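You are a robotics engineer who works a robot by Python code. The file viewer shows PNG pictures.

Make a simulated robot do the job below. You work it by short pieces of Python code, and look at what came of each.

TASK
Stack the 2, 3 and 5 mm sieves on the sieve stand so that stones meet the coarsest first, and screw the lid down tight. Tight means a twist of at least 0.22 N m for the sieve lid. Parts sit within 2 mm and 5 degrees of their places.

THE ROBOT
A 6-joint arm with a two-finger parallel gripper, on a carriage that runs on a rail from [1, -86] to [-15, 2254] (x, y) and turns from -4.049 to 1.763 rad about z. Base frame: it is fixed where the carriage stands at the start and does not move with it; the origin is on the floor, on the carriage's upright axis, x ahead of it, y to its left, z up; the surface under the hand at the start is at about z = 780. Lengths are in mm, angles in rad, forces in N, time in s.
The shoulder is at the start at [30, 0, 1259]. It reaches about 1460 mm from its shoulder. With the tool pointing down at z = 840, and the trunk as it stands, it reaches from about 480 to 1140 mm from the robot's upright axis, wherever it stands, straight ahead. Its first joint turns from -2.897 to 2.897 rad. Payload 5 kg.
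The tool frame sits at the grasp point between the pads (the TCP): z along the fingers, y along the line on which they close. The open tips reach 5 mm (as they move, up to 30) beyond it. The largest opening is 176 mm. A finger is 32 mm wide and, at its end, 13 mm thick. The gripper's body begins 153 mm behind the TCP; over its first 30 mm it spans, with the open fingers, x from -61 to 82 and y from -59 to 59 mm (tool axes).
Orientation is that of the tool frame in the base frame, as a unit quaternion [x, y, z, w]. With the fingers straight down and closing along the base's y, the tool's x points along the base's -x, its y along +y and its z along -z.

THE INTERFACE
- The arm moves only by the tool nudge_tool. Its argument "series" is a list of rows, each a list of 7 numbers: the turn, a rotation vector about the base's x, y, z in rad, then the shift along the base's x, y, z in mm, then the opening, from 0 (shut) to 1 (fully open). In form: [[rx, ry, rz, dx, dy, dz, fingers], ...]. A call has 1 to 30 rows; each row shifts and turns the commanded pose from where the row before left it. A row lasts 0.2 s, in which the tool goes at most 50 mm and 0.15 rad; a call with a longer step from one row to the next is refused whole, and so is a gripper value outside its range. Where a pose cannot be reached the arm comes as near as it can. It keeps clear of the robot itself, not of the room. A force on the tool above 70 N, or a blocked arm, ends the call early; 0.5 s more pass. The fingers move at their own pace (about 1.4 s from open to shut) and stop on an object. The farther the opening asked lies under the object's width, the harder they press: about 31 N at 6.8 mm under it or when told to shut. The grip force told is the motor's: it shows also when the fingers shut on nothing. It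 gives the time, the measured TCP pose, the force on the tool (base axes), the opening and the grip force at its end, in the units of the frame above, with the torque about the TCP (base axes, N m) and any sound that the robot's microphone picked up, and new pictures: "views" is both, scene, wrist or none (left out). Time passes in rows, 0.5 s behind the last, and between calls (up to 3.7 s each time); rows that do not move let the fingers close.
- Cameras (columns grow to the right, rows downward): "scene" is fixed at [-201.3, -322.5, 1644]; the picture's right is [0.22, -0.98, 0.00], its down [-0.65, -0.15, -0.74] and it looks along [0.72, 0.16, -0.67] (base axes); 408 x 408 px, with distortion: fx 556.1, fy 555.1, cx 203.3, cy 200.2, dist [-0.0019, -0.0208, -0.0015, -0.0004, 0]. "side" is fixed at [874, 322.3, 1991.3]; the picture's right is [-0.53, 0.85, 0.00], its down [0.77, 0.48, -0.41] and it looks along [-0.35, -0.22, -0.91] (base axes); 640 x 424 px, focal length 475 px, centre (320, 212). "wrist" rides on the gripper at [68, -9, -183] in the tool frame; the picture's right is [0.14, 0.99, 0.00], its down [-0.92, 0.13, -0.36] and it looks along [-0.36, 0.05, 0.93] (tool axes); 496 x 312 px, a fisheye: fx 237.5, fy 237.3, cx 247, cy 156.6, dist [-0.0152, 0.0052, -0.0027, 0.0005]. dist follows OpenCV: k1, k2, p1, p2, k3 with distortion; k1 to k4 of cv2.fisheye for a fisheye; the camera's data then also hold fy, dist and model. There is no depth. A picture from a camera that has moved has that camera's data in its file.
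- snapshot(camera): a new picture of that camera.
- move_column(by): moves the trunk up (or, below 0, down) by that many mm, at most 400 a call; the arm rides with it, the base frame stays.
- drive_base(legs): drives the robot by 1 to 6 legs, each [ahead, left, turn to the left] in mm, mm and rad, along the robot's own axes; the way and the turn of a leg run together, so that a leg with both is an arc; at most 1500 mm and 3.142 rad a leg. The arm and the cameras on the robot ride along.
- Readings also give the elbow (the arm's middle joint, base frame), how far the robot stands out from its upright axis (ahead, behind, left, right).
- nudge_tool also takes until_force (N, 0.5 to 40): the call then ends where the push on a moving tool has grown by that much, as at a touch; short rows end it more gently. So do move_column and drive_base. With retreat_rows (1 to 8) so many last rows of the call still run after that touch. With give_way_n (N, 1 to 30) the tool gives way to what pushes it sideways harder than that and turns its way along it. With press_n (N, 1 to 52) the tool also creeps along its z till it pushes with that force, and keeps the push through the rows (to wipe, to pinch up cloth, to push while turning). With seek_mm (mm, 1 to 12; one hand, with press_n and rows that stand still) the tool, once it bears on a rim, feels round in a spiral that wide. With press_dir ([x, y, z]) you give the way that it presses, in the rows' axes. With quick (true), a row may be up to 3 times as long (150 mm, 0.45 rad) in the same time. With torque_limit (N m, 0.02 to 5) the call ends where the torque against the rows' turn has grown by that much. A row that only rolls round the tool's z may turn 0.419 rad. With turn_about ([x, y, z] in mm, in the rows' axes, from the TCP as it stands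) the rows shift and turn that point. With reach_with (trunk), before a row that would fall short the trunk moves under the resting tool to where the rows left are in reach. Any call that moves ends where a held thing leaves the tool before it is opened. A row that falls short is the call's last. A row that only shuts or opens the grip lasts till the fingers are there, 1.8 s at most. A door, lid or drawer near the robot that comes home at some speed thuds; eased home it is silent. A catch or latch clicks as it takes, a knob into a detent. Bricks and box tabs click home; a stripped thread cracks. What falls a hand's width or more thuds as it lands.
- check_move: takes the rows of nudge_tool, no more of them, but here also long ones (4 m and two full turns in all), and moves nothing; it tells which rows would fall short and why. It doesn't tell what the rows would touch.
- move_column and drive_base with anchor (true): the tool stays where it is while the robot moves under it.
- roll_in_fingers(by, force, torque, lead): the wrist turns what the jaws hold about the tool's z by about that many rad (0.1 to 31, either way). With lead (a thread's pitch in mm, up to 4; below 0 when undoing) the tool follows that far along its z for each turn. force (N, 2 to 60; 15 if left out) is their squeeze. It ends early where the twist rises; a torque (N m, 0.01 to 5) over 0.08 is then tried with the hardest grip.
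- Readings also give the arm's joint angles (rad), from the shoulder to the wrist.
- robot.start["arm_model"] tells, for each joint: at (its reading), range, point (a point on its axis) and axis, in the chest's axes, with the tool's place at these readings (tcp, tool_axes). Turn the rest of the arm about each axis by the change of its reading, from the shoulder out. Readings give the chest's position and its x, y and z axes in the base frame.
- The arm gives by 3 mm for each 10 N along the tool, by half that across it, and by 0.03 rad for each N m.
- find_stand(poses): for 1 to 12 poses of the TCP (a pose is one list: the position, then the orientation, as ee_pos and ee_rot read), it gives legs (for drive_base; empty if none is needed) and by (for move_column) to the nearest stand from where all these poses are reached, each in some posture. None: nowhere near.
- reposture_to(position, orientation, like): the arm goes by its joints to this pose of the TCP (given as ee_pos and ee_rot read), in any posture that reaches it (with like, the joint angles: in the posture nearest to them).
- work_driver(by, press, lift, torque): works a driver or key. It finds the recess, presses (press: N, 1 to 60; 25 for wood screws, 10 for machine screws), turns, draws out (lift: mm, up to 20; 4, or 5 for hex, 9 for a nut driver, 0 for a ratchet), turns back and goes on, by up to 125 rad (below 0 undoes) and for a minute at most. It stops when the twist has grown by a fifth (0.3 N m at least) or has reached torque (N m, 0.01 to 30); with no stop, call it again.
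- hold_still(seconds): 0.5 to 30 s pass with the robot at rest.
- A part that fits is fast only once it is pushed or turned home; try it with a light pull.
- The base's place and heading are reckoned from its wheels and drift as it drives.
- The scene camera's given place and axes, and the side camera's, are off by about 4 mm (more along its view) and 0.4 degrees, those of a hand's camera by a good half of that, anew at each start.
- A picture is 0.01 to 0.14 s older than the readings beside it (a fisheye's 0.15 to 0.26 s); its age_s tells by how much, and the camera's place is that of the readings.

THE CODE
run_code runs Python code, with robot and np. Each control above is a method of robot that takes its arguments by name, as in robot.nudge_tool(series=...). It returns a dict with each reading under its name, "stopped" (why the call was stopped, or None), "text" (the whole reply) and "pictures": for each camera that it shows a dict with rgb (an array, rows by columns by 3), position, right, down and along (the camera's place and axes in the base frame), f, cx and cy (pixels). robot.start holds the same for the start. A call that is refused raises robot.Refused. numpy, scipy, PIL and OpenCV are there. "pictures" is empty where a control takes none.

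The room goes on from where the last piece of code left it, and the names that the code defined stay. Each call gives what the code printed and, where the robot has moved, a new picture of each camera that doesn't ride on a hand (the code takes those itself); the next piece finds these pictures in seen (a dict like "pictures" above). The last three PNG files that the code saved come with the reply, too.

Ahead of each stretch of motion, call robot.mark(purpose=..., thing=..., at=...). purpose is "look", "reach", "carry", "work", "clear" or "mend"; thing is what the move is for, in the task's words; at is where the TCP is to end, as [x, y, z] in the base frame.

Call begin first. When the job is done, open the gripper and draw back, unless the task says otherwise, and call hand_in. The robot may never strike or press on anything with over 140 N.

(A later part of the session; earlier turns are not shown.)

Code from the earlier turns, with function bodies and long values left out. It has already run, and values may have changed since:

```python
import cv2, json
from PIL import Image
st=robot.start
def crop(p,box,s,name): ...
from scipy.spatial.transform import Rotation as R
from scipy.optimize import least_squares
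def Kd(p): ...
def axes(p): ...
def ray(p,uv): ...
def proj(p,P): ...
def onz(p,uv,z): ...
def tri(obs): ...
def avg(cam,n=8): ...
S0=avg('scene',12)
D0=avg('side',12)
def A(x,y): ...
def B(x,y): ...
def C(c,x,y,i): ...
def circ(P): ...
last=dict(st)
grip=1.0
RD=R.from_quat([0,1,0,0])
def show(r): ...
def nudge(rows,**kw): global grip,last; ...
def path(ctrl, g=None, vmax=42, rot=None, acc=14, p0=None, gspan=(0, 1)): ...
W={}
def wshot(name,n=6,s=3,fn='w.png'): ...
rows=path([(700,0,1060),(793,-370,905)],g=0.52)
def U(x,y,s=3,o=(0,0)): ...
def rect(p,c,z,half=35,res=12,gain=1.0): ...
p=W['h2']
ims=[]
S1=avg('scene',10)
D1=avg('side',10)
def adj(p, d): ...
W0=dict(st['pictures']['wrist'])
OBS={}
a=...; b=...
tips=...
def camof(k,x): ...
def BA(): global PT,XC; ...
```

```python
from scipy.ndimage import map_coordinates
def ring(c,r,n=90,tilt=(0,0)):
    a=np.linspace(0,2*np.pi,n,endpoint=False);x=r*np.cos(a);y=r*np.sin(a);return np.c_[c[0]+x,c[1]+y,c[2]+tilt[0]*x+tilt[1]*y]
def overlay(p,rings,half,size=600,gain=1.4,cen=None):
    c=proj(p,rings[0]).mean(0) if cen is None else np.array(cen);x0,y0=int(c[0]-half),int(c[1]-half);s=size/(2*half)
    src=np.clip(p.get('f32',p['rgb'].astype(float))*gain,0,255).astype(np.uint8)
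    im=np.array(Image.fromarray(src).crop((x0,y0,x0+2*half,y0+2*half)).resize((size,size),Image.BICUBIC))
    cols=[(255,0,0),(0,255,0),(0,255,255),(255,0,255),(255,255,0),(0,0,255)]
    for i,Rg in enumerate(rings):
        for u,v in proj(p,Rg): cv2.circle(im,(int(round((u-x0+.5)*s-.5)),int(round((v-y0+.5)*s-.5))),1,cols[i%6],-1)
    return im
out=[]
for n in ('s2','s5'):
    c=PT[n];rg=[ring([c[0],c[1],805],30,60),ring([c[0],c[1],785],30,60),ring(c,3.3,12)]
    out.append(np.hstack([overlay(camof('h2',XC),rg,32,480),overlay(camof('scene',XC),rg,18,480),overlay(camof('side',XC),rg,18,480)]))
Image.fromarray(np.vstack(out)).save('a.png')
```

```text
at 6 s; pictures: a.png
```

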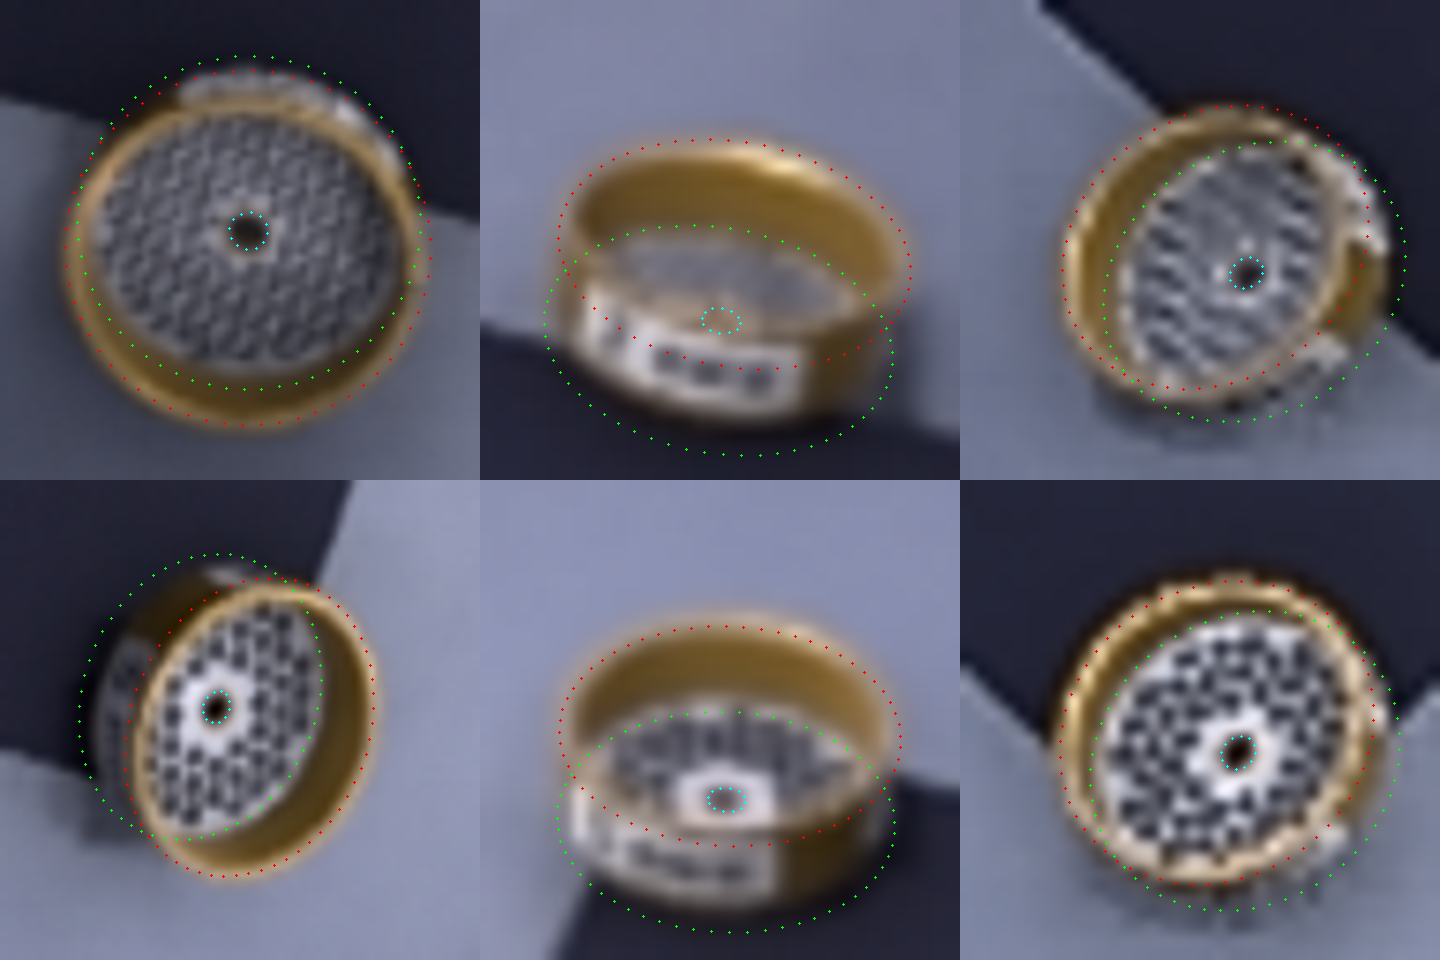

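```python
def prep(p,c,half,ss=3):
    u0,v0=np.round(proj(p,c)[0]).astype(int);H,Wd=p['rgb'].shape[:2]
    x0,x1,y0,y1=max(0,u0-half),min(Wd,u0+half),max(0,v0-half),min(H,v0+half)
    us=x0+(np.arange((x1-x0)*ss)+.5)/ss-.5;vs=y0+(np.arange((y1-y0)*ss)+.5)/ss-.5
    Ug,Vg=np.meshgrid(us,vs);d=ray(p,np.c_[Ug.ravel(),Vg.ravel()])
    img=p.get('f32',p['rgb'].astype(np.float32))[y0:y1,x0:x1]
    return dict(d=d,o=np.array(p['position']),img=img,shape=Ug.shape,ss=ss,mmpx=np.linalg.norm(np.array(c)-p['position'])/p['f'])
def frame(t): return R.from_rotvec([t[0],t[1],0]).as_matrix()
def render(V,q):
    # q: rim centre xyz, rotvec x,y, Ro, Ri, floor depth, wall height, hole radius
    M=frame(q[3:5]);o=(V['o']-q[:3])@M;d=V['d']@M;Ro,Ri,hf,H,rh=q[5:10];w=V['mmpx']/V['ss']*.6
    sg=lambda x:.5+.5*np.tanh(x/w)
    at=lambda z:o[:2]+d[:,:2]*((z-o[2])/d[:,2])[:,None]
    P0,Pf,Pb=at(0),at(-hf),at(-H);r0=np.hypot(*P0.T);rf=np.hypot(*Pf.T)
    e=Pb-P0;t=np.clip(-(P0*e).sum(1)/((e*e).sum(1)+1e-9),0,1);rs=np.hypot(*(P0+e*t[:,None]).T)
    inO,inI,inF,inS=sg(Ro-r0),sg(Ri-r0),sg(Ri-rf),sg(Ro-rs)
    fl=np.minimum(inI,inF);hole=sg(rh-rf);hub=sg(6.5-rf)
    a0=np.arctan2(P0[:,1],P0[:,0]);af=np.arctan2(Pf[:,1],Pf[:,0])
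    return [(1-inS,a0,20),(inS-inO,a0,16),(inO-inI,a0,10),(inI-fl,a0,10),(fl*(1-hub),af,4),(fl*(hub-hole),af,1),(fl*hole,af,1)],rs
def vres(V,q,sig=.7,ret=False):
    cl,rs=render(V,q);h,w=V['img'].shape[:2];cols=[]
    dn=lambda m:cv2.resize(m.reshape(V['shape']),(w,h),interpolation=cv2.INTER_AREA)
    if 'mask' not in V:
        V['mask']=(dn(rs)<q[5]+2.5*V['mmpx']).ravel()&V.get('keep',True)
        V['bas']=[[dn(np.clip(1-np.abs((a-2*np.pi*k/n+np.pi)%(2*np.pi)-np.pi)/(2*np.pi/n),0,1)) if n>1 else 1. for k in range(n)] for m,a,n in cl]
    for (m,a,n),bs in zip(cl,V['bas']):
        mm=cv2.GaussianBlur(dn(m),(0,0),sig)
        cols+=[(mm*b).ravel()[V['mask']] for b in bs]
    A_=np.array(cols).T;y=V['img'].reshape(-1,3)[V['mask']].astype(float)
    co=np.linalg.solve(A_.T@A_+.02*np.eye(A_.shape[1]),A_.T@(y-80));f=A_@co+80
    if ret:
        o=V['img'].reshape(-1,3).copy()*.5;o[V['mask']]=f;return o.reshape(h,w,3)
    return (f-y).ravel()
def fit(views,q0,free,halves,fn=None,keep=None,iters=2):
    q=np.array(q0,float);sc=np.array([1,1,1,.02,.02,1,1,1,1,1])
    for it in range(iters):
        Vs=[prep(p,q[:3]-[0,0,8],h) for p,h in zip(views,halves)]
        if keep is not None:
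            for V in Vs: V['keep']=keep(V)
        qb=q.copy()
        def f(x):
            qq=qb.copy();qq[free]+=(x-100)*sc[free];return np.concatenate([vres(V,qq) for V in Vs])
        s=least_squares(f,np.full(len(free),100.),diff_step=3e-4,loss='soft_l1',f_scale=8,max_nfev=25,xtol=1e-6);q[free]+=(s.x-100)*sc[free]
    sd=np.sqrt(np.diag(np.linalg.pinv(s.jac.T@s.jac)))*s.fun.std()*sc[free]*3
    print(q.round(3),'rms',s.fun.std().round(2),'sd',sd.round(3))
    im=np.vstack([np.hstack([cv2.resize(np.clip(g(V)*1.4,0,255).astype(np.uint8),(400,400),interpolation=cv2.INTER_CUBIC) for V in Vs]) for g in (lambda V:V['img'],lambda V:vres(V,q,ret=True))])
    if fn: Image.fromarray(im).save(fn)
    return q
import time;t0=time.time()
vs=[camof('h2',XC),camof('scene',XC),camof('side',XC)]
q5=fit(vs,[785.2,-167.8,808,0,0,30,27,18,19,3.2],list(range(10)),[30,20,20],'a.png')
q2=fit(vs,[795,-372.7,807,0,.1,30,27,18,19,3.2],list(range(10)),[32,20,20],'b.png')
q4=fit(vs,[642.3,-283.1,808,0,0,30,27,18,19,3.2],list(range(10)),[32,22,20])
q3=fit(vs[1:],[481,-104.8,804,0,0,30,27,18,19,3.2],list(range(10)),[22,20],'c.png')
print(time.time()-t0)
```

```text
[ 785.356 -167.7    807.409   -0.003    0.004   28.683   27.446   17.077   18.256    5.261] rms 15.63 sd [0.173 0.219 0.349 0.012 0.011 0.291 0.266 0.433 0.912 0.252]
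[ 795.492 -372.728  805.458    0.007    0.139   29.093   27.045   16.204   16.732    3.795] rms 9.67 sd [0.149 0.13  0.313 0.01  0.01  0.151 0.171 0.432 0.532 0.233]
[ 642.075 -283.037  807.363    0.      -0.004   29.116   27.337   17.851   17.616    3.549] rms 13.96 sd [0.115 0.098 0.244 0.007 0.007 0.133 0.141 0.346 0.892 0.21 ]
[ 481.616 -104.511  801.588   -0.013    0.01    28.685   27.514   16.142   16.233    3.368] rms 13.68 sd [0.335 0.3   0.487 0.019 0.016 0.384 0.378 0.765 2.585 1.314]
14.285407781600952
at 6 s; pictures: a.png, b.png, c.png
```

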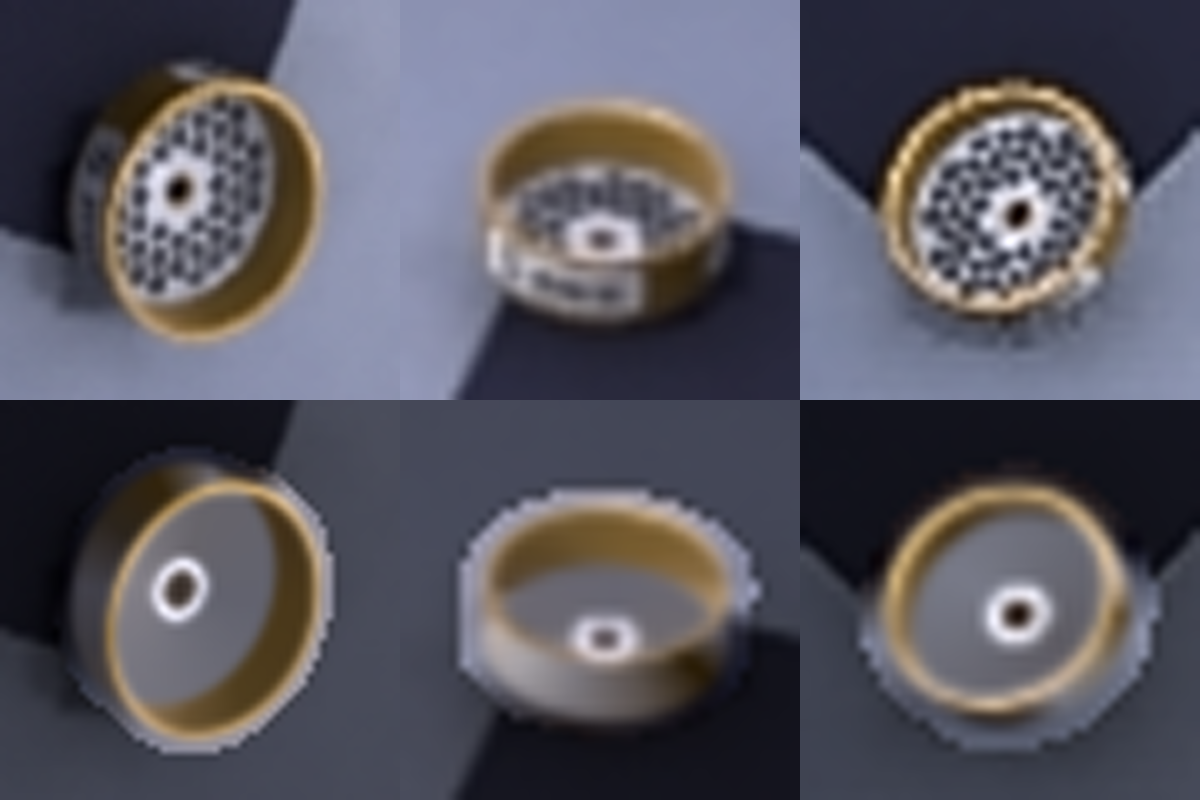

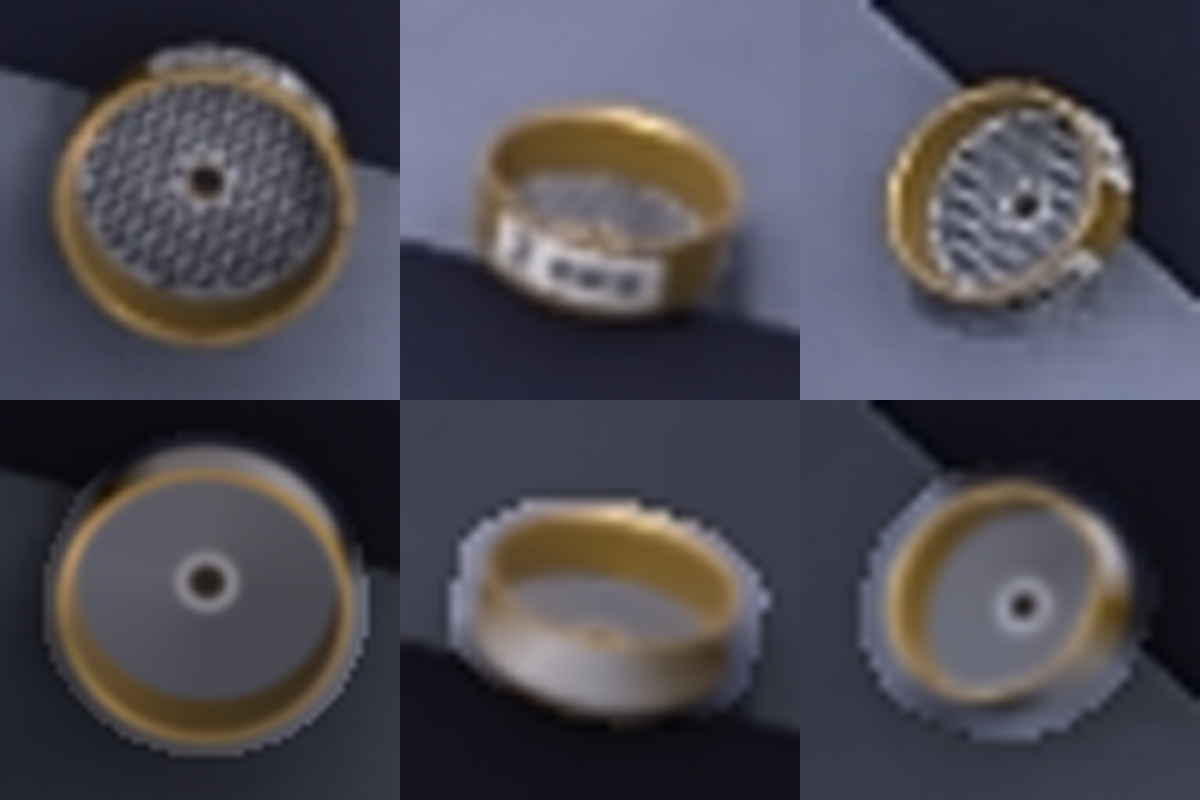

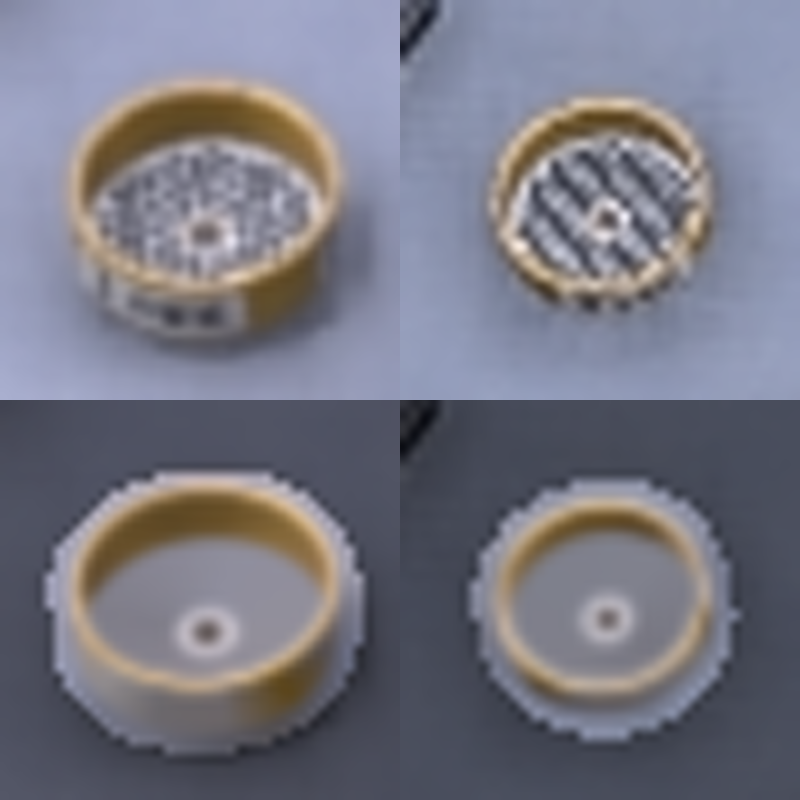

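```python
def rot_to(Rt): return (Rt*R.from_quat(last['ee_rot']).inv()).as_rotvec()
tl=R.from_rotvec([.01,.135,0]);ax=tl.apply([0,0,1])
T=q2[:3]+ax*14
robot.mark(purpose='reach',thing='2 mm sieve',at=list(T))
rows=path([T+ax*35,T],g=0.44,rot=rot_to(tl*RD),vmax=20,acc=6);print(len(rows))
r=nudge(rows)
p=wshot('g2')
q=fit([camof('g2',XC)],q2,[0,1,2,3,4],[48],'a.png')
```

```text
8
{'stopped': None, 'clock': 8.3, 'ee_pos': [799.9, -372.2, 819.7], 'ee_rot': [0.002, 0.998, 0.002, -0.067], 'force': [-0.5, -0.4, 0.2], 'moment': [0.03, 0.01, 0.0], 'opening': 77.6, 'grasp_force': 0.0, 'joint angles': [0.431, 1.098, 0.0, 1.457, -0.077, 0.712, -0.367]}
[ 800.182 -379.417  795.263    0.107    0.624   29.093   27.045   16.204   16.732    3.795] rms 4.28 sd [0.154 0.133 0.991 0.007 0.005]
at 8 s; pictures: scene, side, w.png, a.png
```

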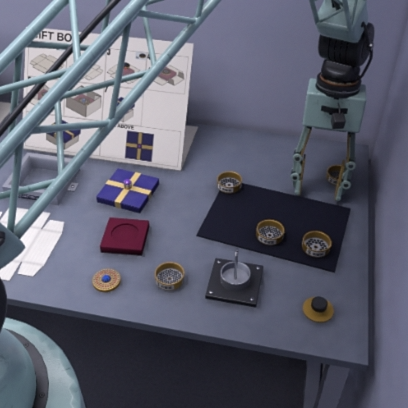

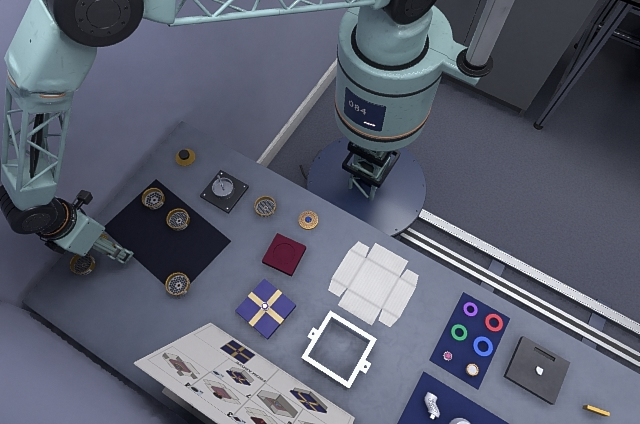

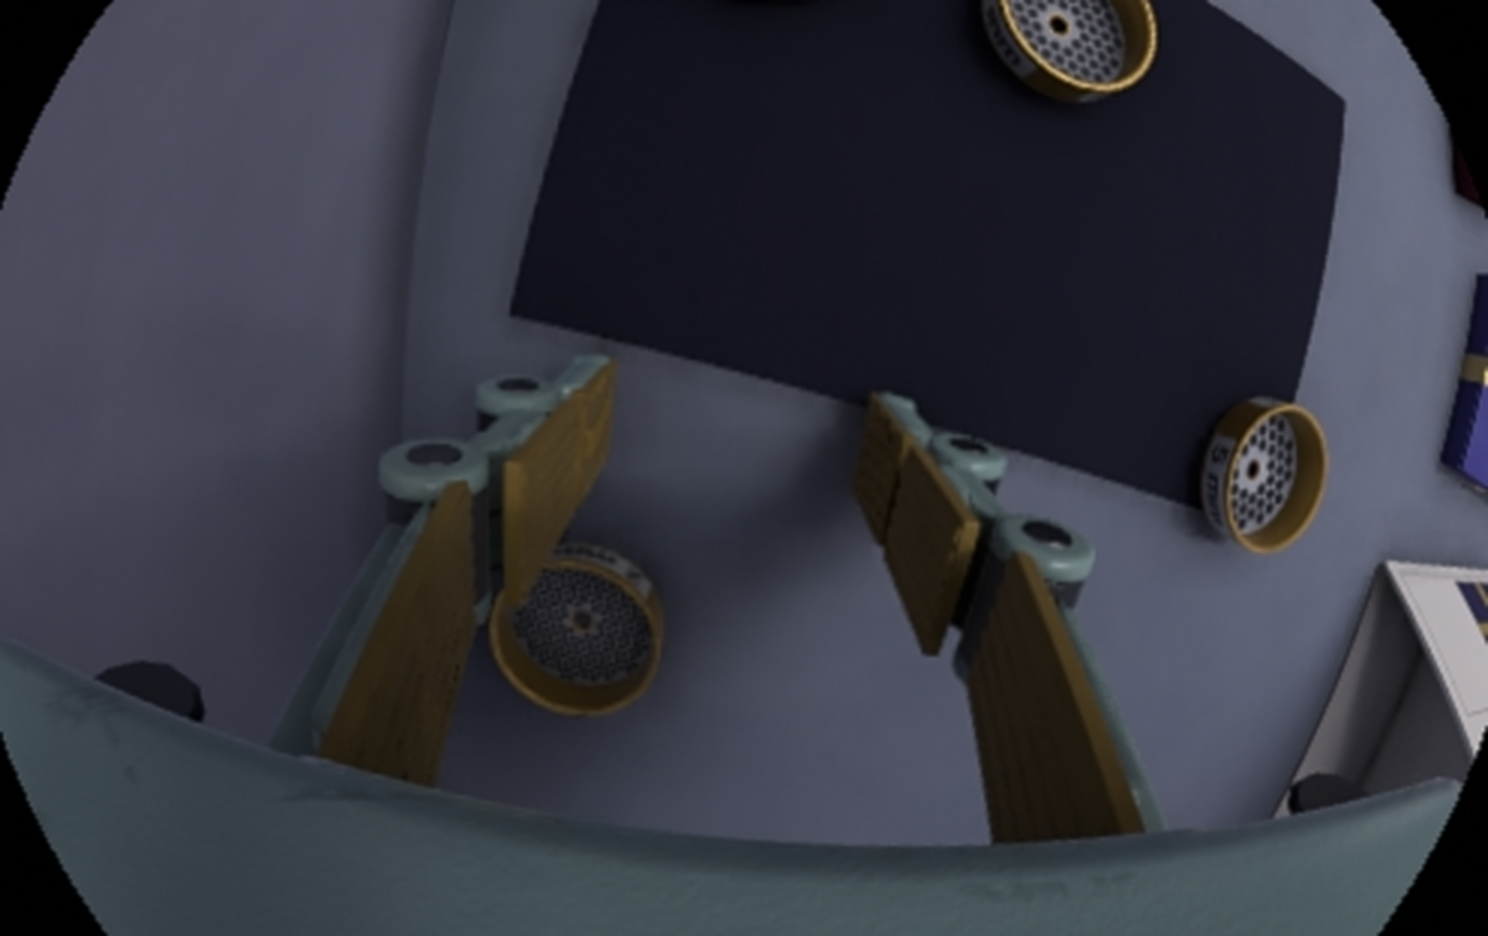

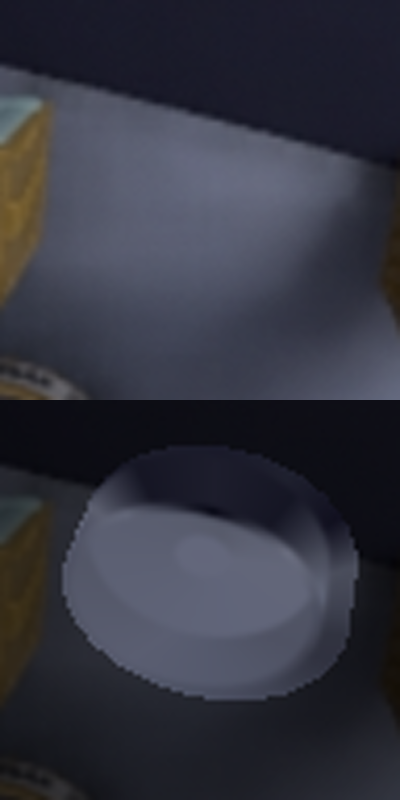

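```python
S2=avg('scene',10);D2=avg('side',10)
p=wshot('g2');print(p['position'],W['h2']['position'])
def toolof(p):
    # tool pose implied by the camera's data
    p0=W['start'];R0=R.from_quat(p0['q']).as_matrix();Mc=axes(p0)@R0;tc=R0.T@(p0['position']-p0['ee'])
    Rt=axes(p).T@Mc;return p['position']-Rt@tc,R.from_matrix(Rt)
print(toolof(p)[0],toolof(W['h2'])[0])
c=onz(camof('g2',XC),U(580,620),785)[0];print(c)
vs=[camof('g2',XC),adj(S2,XC[:6]),adj(D2,XC[6:12])]
q2=fit(vs[:1],[c[0],c[1],802.5,0,0,29,27.3,17.3,18,3.5],[0,1,2],[40],'a.png')
rg=[ring(q2[:3],29,60),ring(q2[:3]-[0,0,17.3],3.5,12)]
Image.fromarray(np.hstack([overlay(vs[0],rg,40,480,2),overlay(vs[1],rg,24,480),overlay(vs[2],rg,24,480)])).save('a.png')
d=np.abs(S2['f32']-S0['f32']).max(2);d2=np.abs(D2['f32']-D0['f32']).max(2)
crop(np.clip(np.hstack([d,d2[:408]])*4,0,255).astype(np.uint8),(0,0,1048,408),1,'b.png')
```

```text
[ 758.6 -384.1 1009.6] [ 725.3 -380.9 1090.9]
[ 800.10184604 -371.6815448   818.02090734] [ 791.52168697 -368.86942654  906.3759542 ]
[ 873.91284662 -418.48611755  785.        ]
[ 875.448 -418.22   798.849    0.       0.      29.      27.3     17.3     18.       3.5  ] rms 5.31 sd [0.214 0.098 0.358]
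at 8 s; pictures: w.png, a.png, b.png
```

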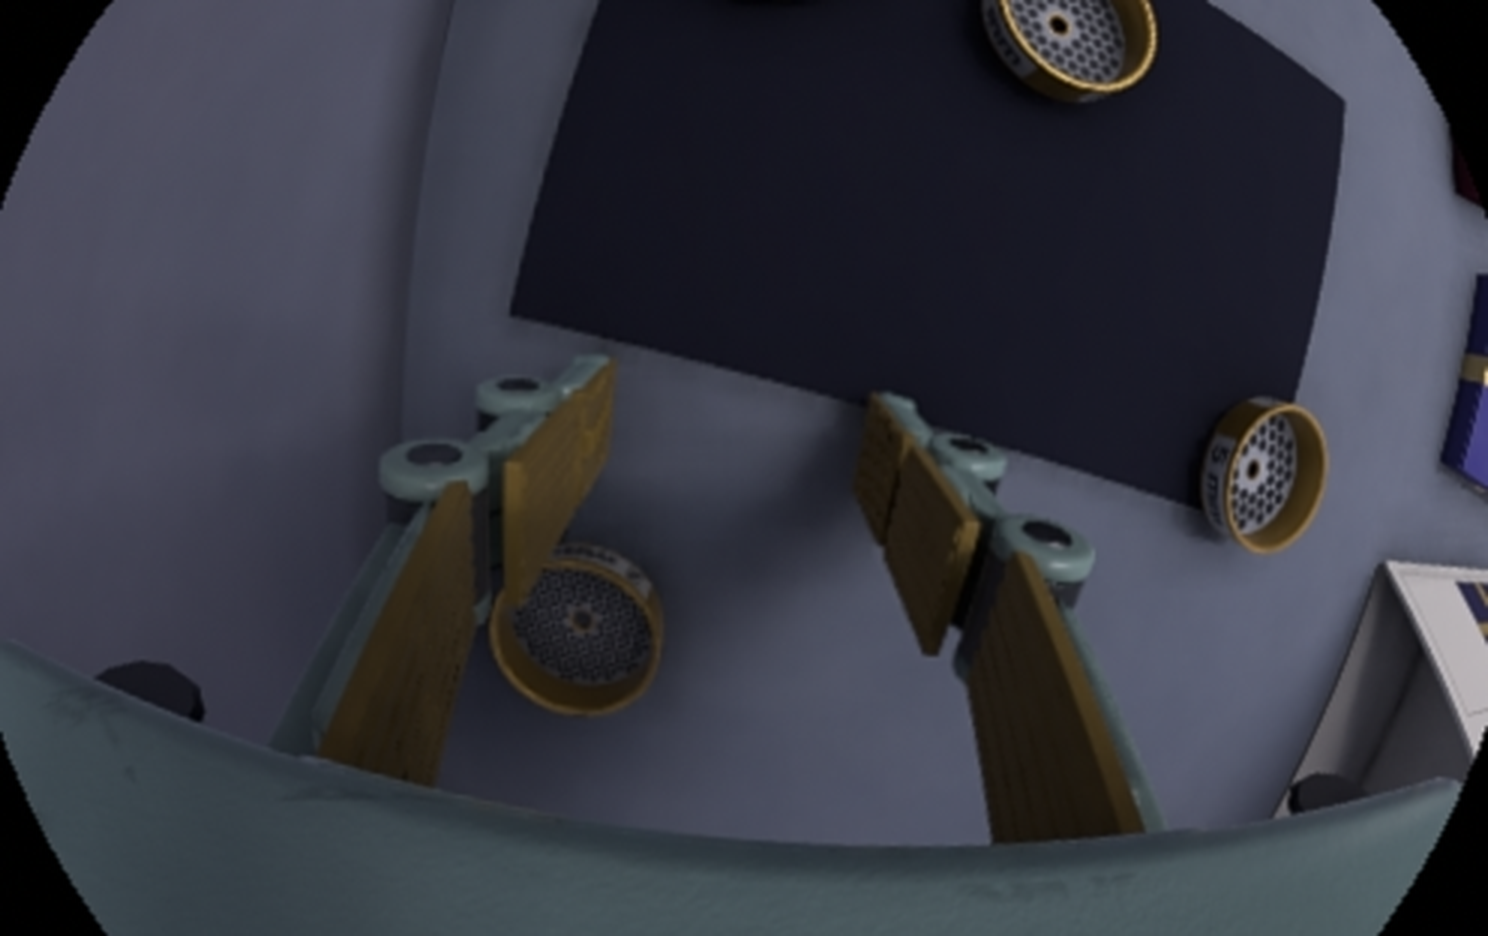

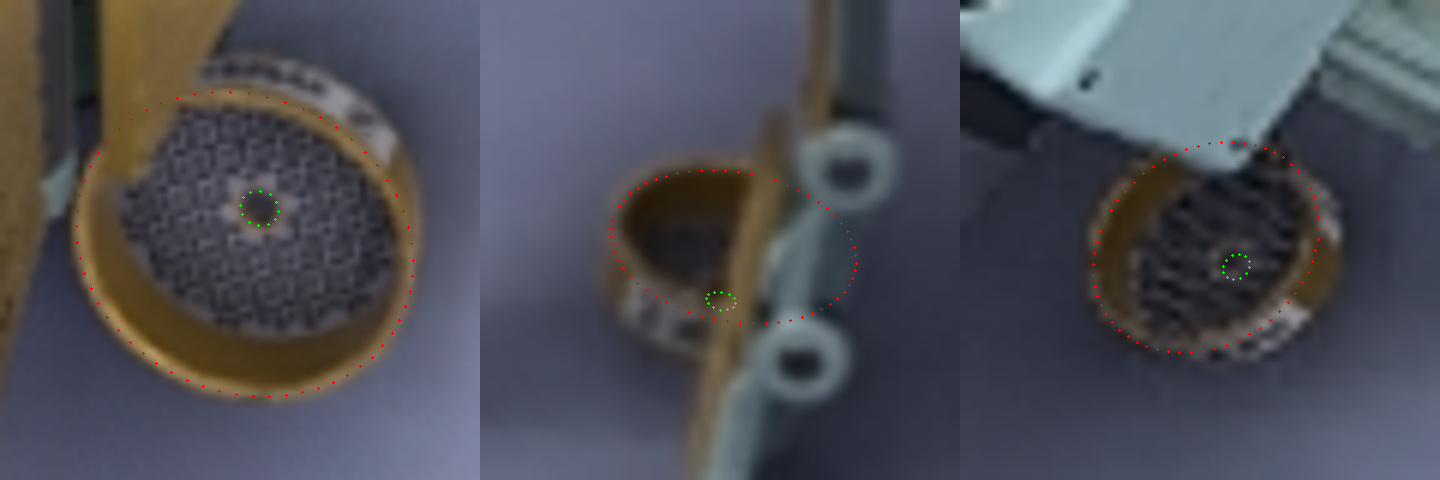

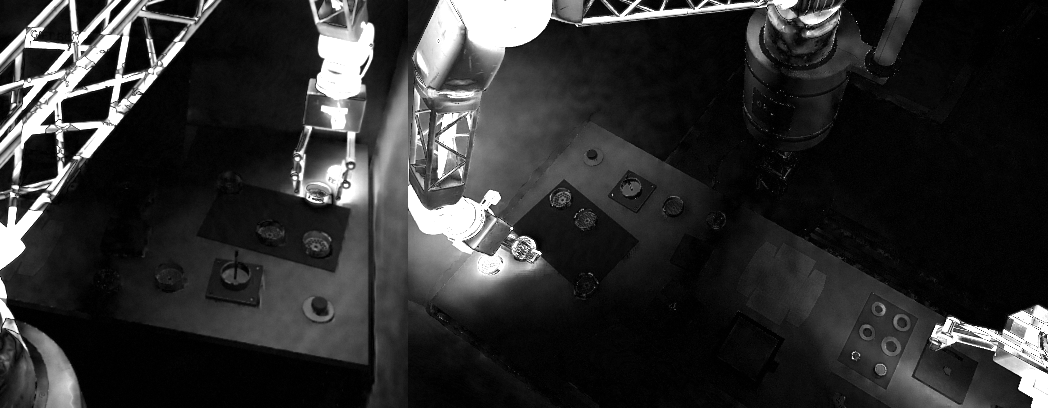

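```python
def onx(p,uv,x,k=0):
    d=ray(p,uv); o=np.array(p['position']); return o+d*((x-o[k])/d[:,k])[:,None]
a=np.array(Image.fromarray(np.clip(S2['f32']*1.5,0,255).astype(np.uint8)).crop((288,0,408,210)).resize((600,1050),Image.BICUBIC))
b=np.array(Image.fromarray(np.clip(D2['f32']*1.5,0,255).astype(np.uint8)).crop((0,120,150,330)).resize((750,1050),Image.BICUBIC))
Image.fromarray(np.hstack([a,b])).save('a.png')
sc=adj(S2,XC[:6]);sd_=adj(D2,XC[6:12])
print(onx(sc,[(375,40),(366,45),(323,45),(365,100)],840).round(0))
print(onz(sd_,[(258,161),(300,107),(335,63),(264,166),(338,72)],0).round(0))
print(onz(sd_,[(258,161),(300,107),(335,63)],100).round(0))
crop(D2,(160,40,360,190),6,'b.png')
```

```text
[[ 840. -428. 1159.]
 [ 840. -414. 1147.]
 [ 840. -333. 1137.]
 [ 840. -435. 1026.]]
[[  41. -554.    0.]
 [-334. -555.    0.]
 [-675. -553.    0.]
 [  48. -513.    0.]
 [-631. -508.    0.]]
[[  83. -510.  100.]
 [-273. -511.  100.]
 [-597. -509.  100.]]
at 8 s; pictures: a.png, b.png
```

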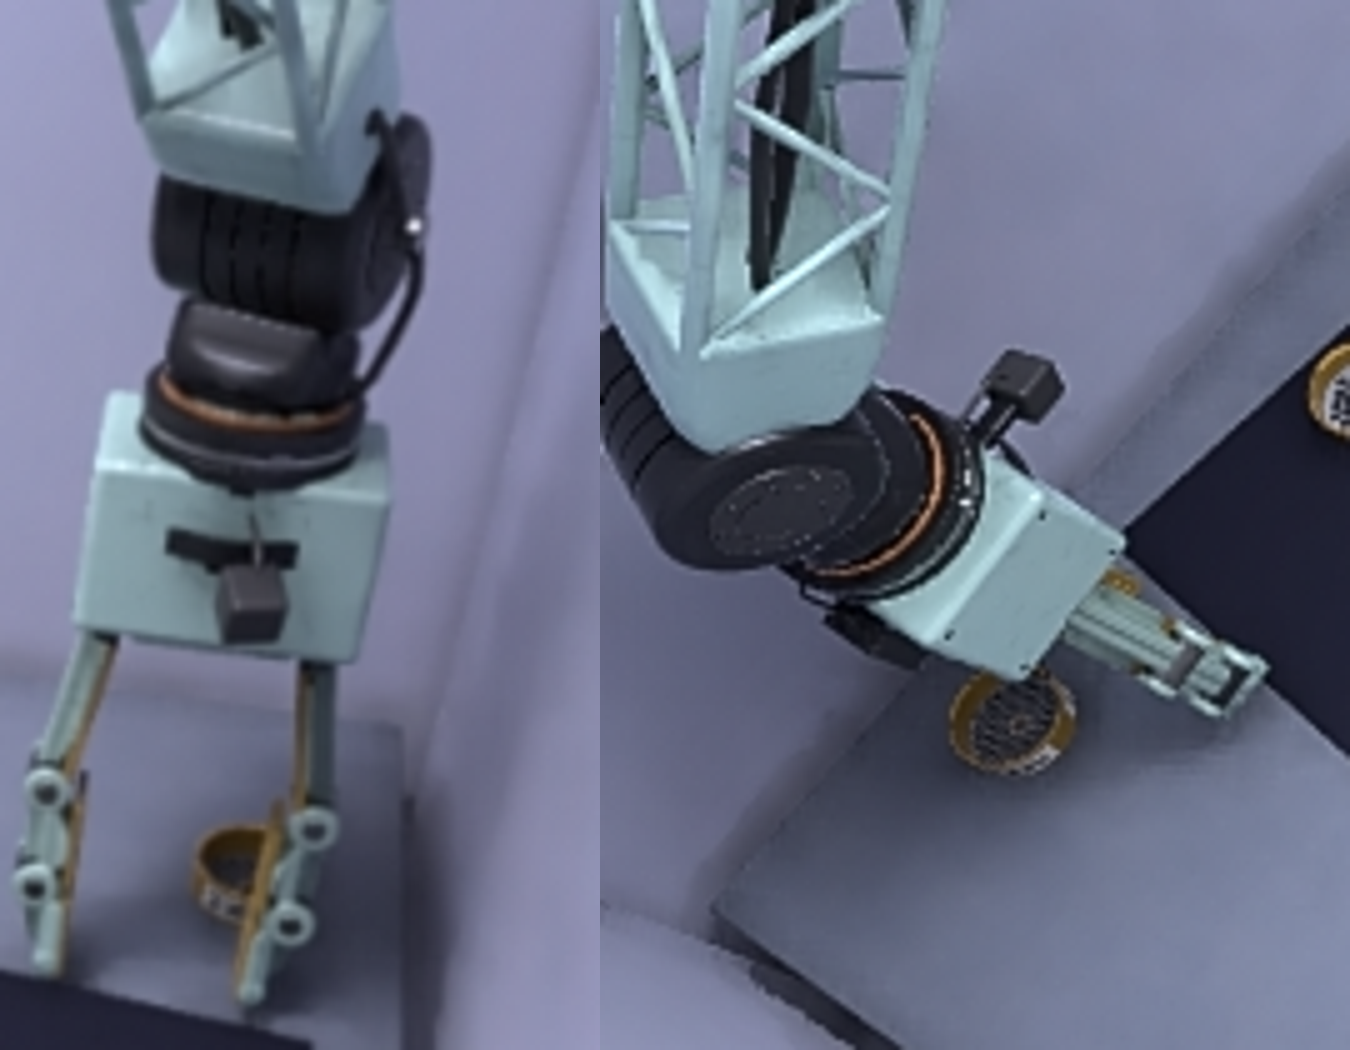

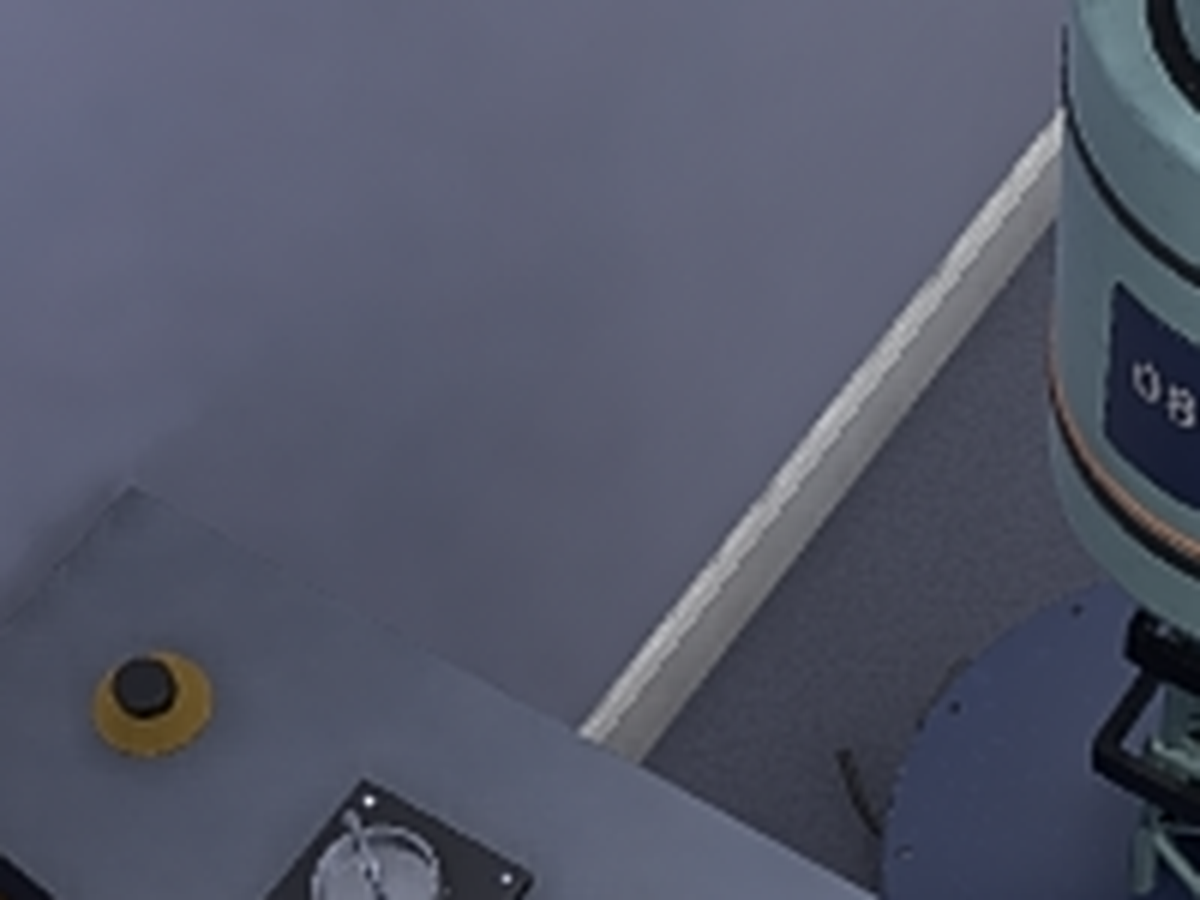

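```python
robot.mark(purpose='mend',thing='2 mm sieve',at=[874.5,-418,816])
p0=np.array(last['ee_pos'])
rows=path([p0+[3,-2,45],[868,-416,875],[874.5,-418,850]],rot=rot_to(RD),vmax=20,acc=6);print(len(rows))
r=nudge(rows)
p=wshot('h2b');print(toolof(p)[0])
q2=fit([camof('h2b',XC)],[874.5,-418,801,0,0,29,27.3,17.3,18,3.5],[0,1,2],[44],'a.png')
```

```text
9
{'stopped': None, 'clock': 10.5, 'ee_pos': [874.5, -419.5, 849.7], 'ee_rot': [-0.002, 1.0, 0.002, -0.002], 'force': [1.1, 0.3, 0.1], 'moment': [0.0, 0.0, -0.02], 'opening': 77.6, 'grasp_force': 0.1, 'joint angles': [0.461, 1.11, 0.0, 1.314, 0.003, 0.724, -0.469]}
[ 873.40129553 -417.11476618  848.34767666]
[ 874.572 -417.61   801.234    0.       0.      29.      27.3     17.3     18.       3.5  ] rms 8.41 sd [0.144 0.077 0.539]
at 10 s; pictures: scene, side, w.png, a.png
```

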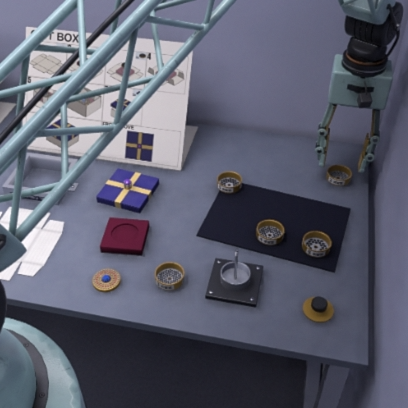

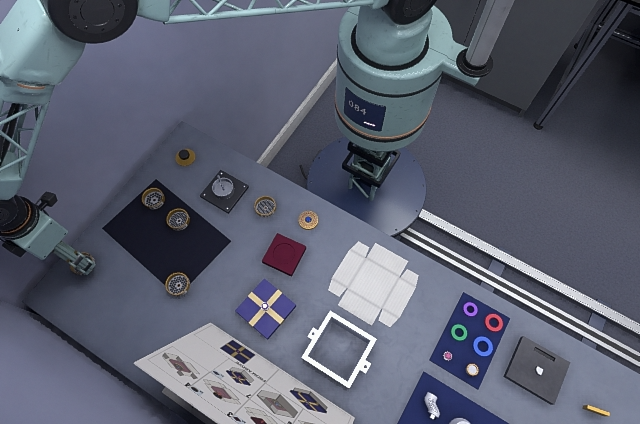

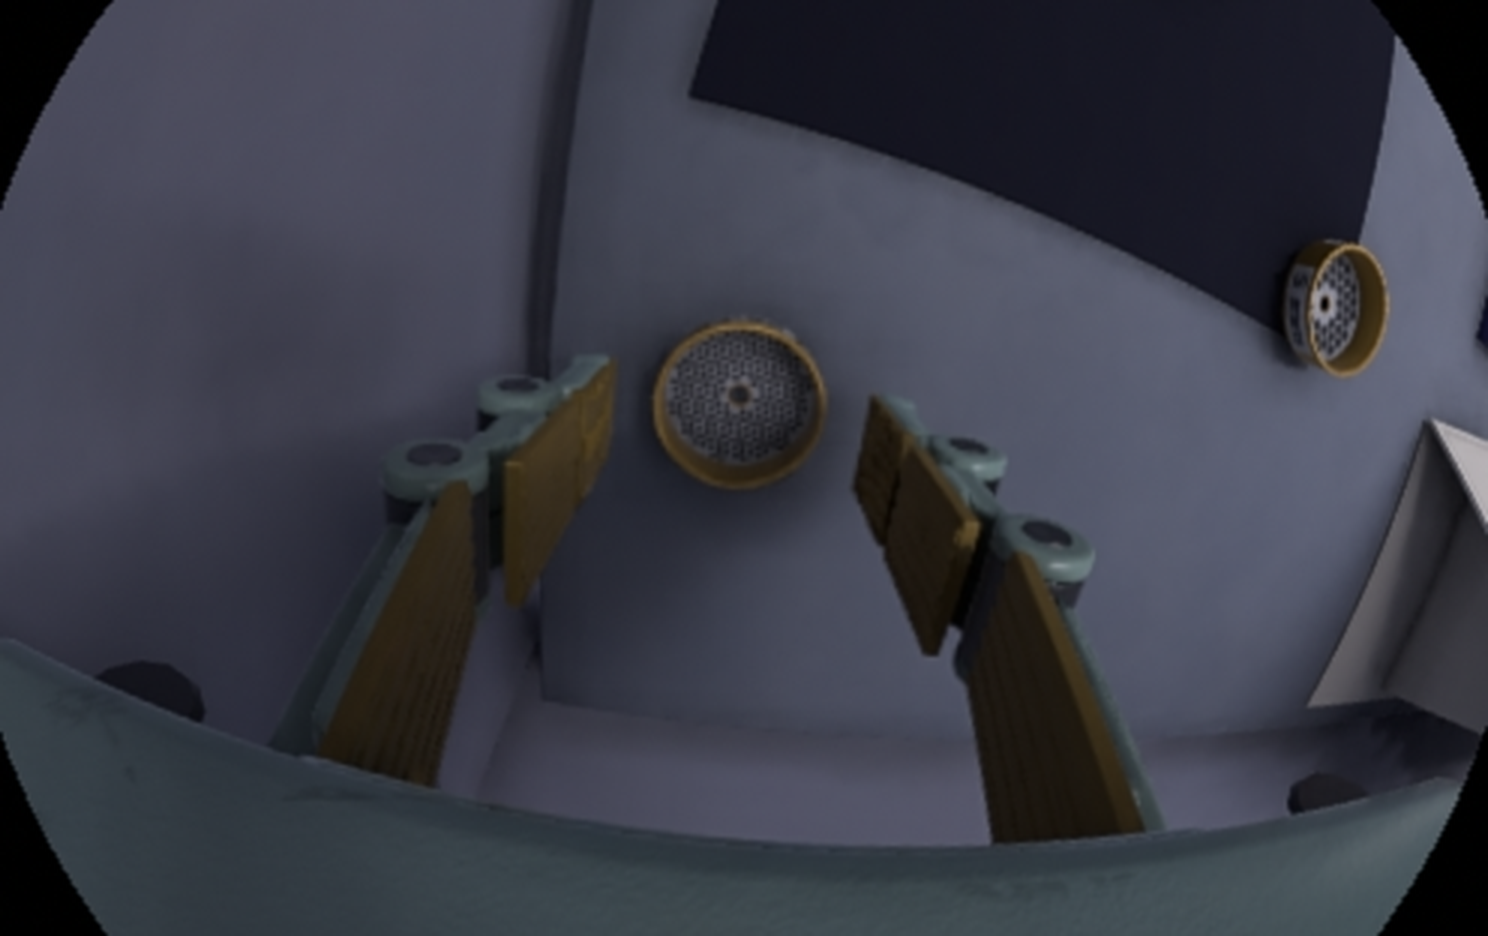

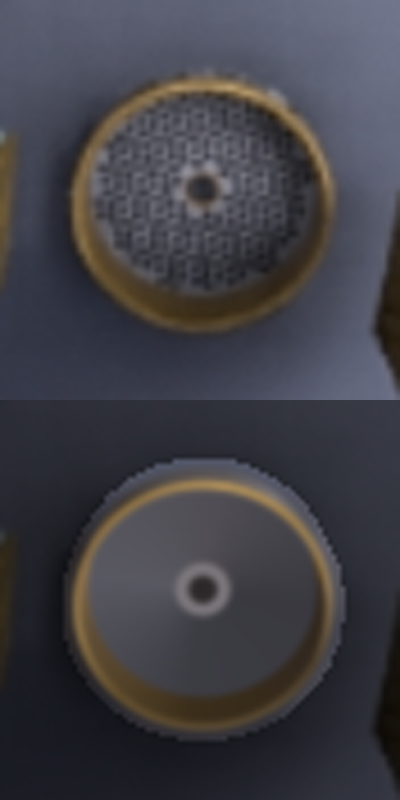

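```python
Ms=[]
for k,p in W.items():
    Rk=R.from_quat(p['q']).as_matrix();M=axes(p)@Rk;Ms.append(M)
    print(k,(Rk.T@(p['position']-p['ee'])).round(1),R.from_matrix(M.T@Ms[0]).as_rotvec().round(4),p['along'],p['right'])
Mnom=R.from_matrix(np.array(Ms)).mean().as_matrix();print(Mnom.round(3))
tnom=np.mean([R.from_quat(p['q']).as_matrix().T@(p['position']-p['ee']) for p in W.values()]+[np.array([68,-9,-183])],0);print(tnom)
a=np.array(Image.fromarray(np.clip(W['h2b']['f32']*1.7,0,255).astype(np.uint8)).crop((180,100,320,190)).resize((1400,900),Image.BICUBIC));Image.fromarray(a).save('a.png')
crop(np.clip(W['start']['rgb']*1.3,0,255).astype(np.uint8),(110,100,390,200),5,'b.png')
```

```text
h2 [  67.5  -10.4 -184. ] [0. 0. 0.] [ 0.3573  0.0526 -0.9325] [-0.1368  0.9906  0.0035]
start [  66.4  -11.3 -184.5] [ 0.0023  0.0009 -0.0004] [ 0.3582  0.0495 -0.9323] [-0.1391  0.9903 -0.0009]
g2 [  66.3  -11.4 -182.7] [-0.0008 -0.0006 -0.001 ] [ 0.2322  0.0545 -0.9712] [-0.132   0.991   0.0241]
h2b [  67.6   -9.5 -183.1] [-0.0001  0.0004 -0.0031] [ 0.3548  0.0571 -0.9333] [-0.1438  0.9896  0.0059]
[[ 0.138  0.99  -0.001]
 [-0.923  0.128 -0.363]
 [-0.359  0.051  0.932]]
[  67.14655447  -10.31328576 -183.45659228]
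at 10 s; pictures: a.png, b.png
```

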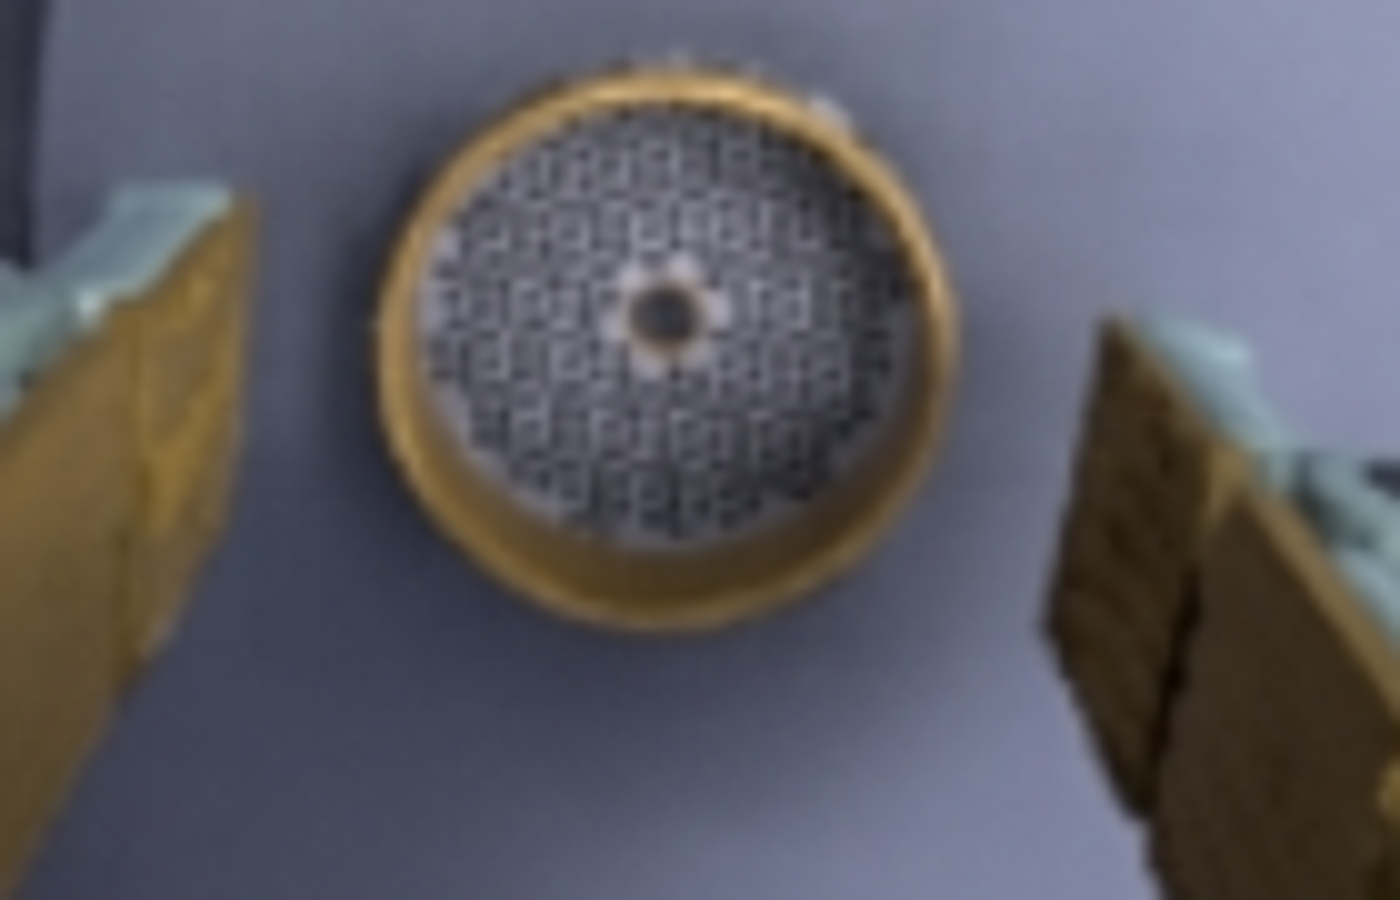

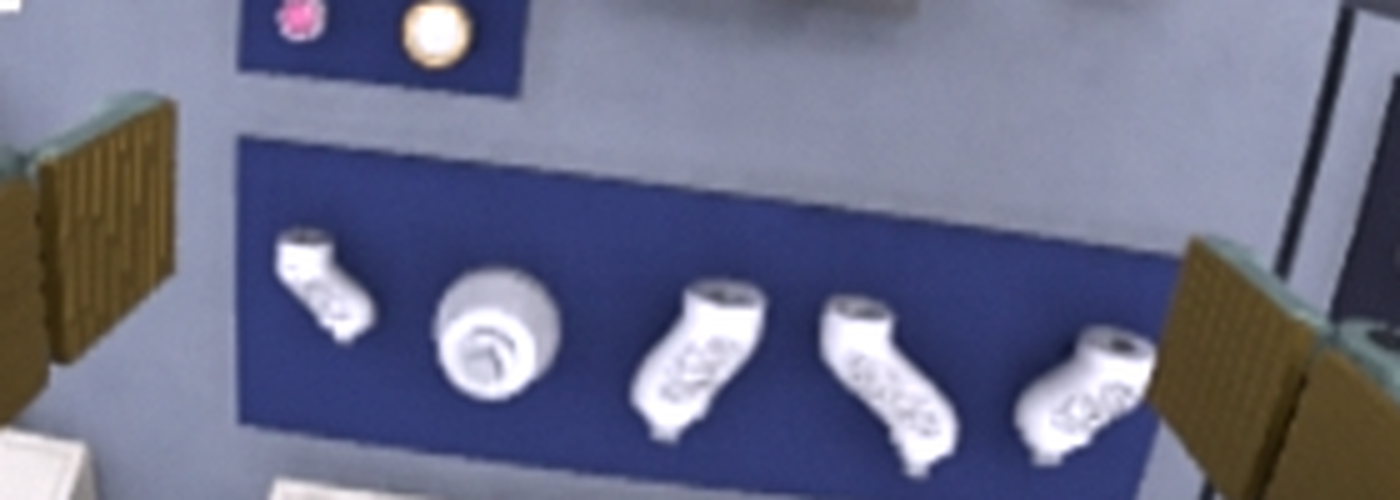

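```python
RDm=RD.as_matrix()
def tcam(p,d=None):
    # the wrist picture in an upright frame with its origin at the TCP
    q=dict(p);q['position']=RDm@tnom;q['right'],q['down'],q['along']=Mnom@RDm.T;return adj(q,DM if d is None else d)
T_=[(176.1,[U(*u,5,(110,100)) for u in [(176,101),(177,270),(1191,238),(1148,398)]]),(91.9,[t[2] for t in tips[:4]]),(77.6,[U(*u,10,(180,100)) for u in [(262,195),(226,525),(1103,314),(1038,625)]])]
sgn=np.array([[-1,-1],[1,-1],[-1,1],[1,1]])
def rs_(x):
    c=tcam(W['h2'],x[:6]);r=[x[:3]/[2,2,3],x[3:6]/.003,[(x[7]-5)/1]]
    for i,(o,uv) in enumerate(T_): r.append(((proj(c,np.c_[sgn*[x[6],o/2],np.full(4,-x[7+i])])-uv)/.5).ravel())
    return np.concatenate(r)
s=least_squares(rs_,np.r_[np.zeros(6),15.5,5,25,27],x_scale='jac');DM=s.x[:6];print(s.x.round(4),s.fun.round(1))
SV=[29,27.3,17.3,18,3.5]
qt=fit([tcam(W['h2b'])],[0,0,-47,0,0]+SV,[0,1,2],[44])
qt_=fit([tcam(W['h2b'])],qt,[0,1,2,3,4,7],[44])
```

```text
[ 1.7437  0.46    4.4326  0.0002  0.0009 -0.0017 15.5497  4.5831 27.4357 28.8399] [ 0.9  0.2  1.5  0.1  0.3 -0.6 -0.4 -0.1 -0.1 -0.5  0.6  0.1  0.  -1.3 -0.5 -0.5  0.3  0.3 -0.4  0.3 -1.5  0.   1.  -0.3  1.1  1.3 -1.   0.3  0.3
  0.5  0.2]
[  0.911   0.477 -50.783   0.      0.     29.     27.3    17.3    18.      3.5  ] rms 8.41 sd [0.147 0.078 0.542]
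[  0.792   0.565 -50.498  -0.018   0.017  29.     27.3    15.948  18.      3.5  ] rms 8.38 sd [0.171 0.101 0.693 0.01  0.015 0.918]
at 10 s; pictures: none, as the robot has not moved
```

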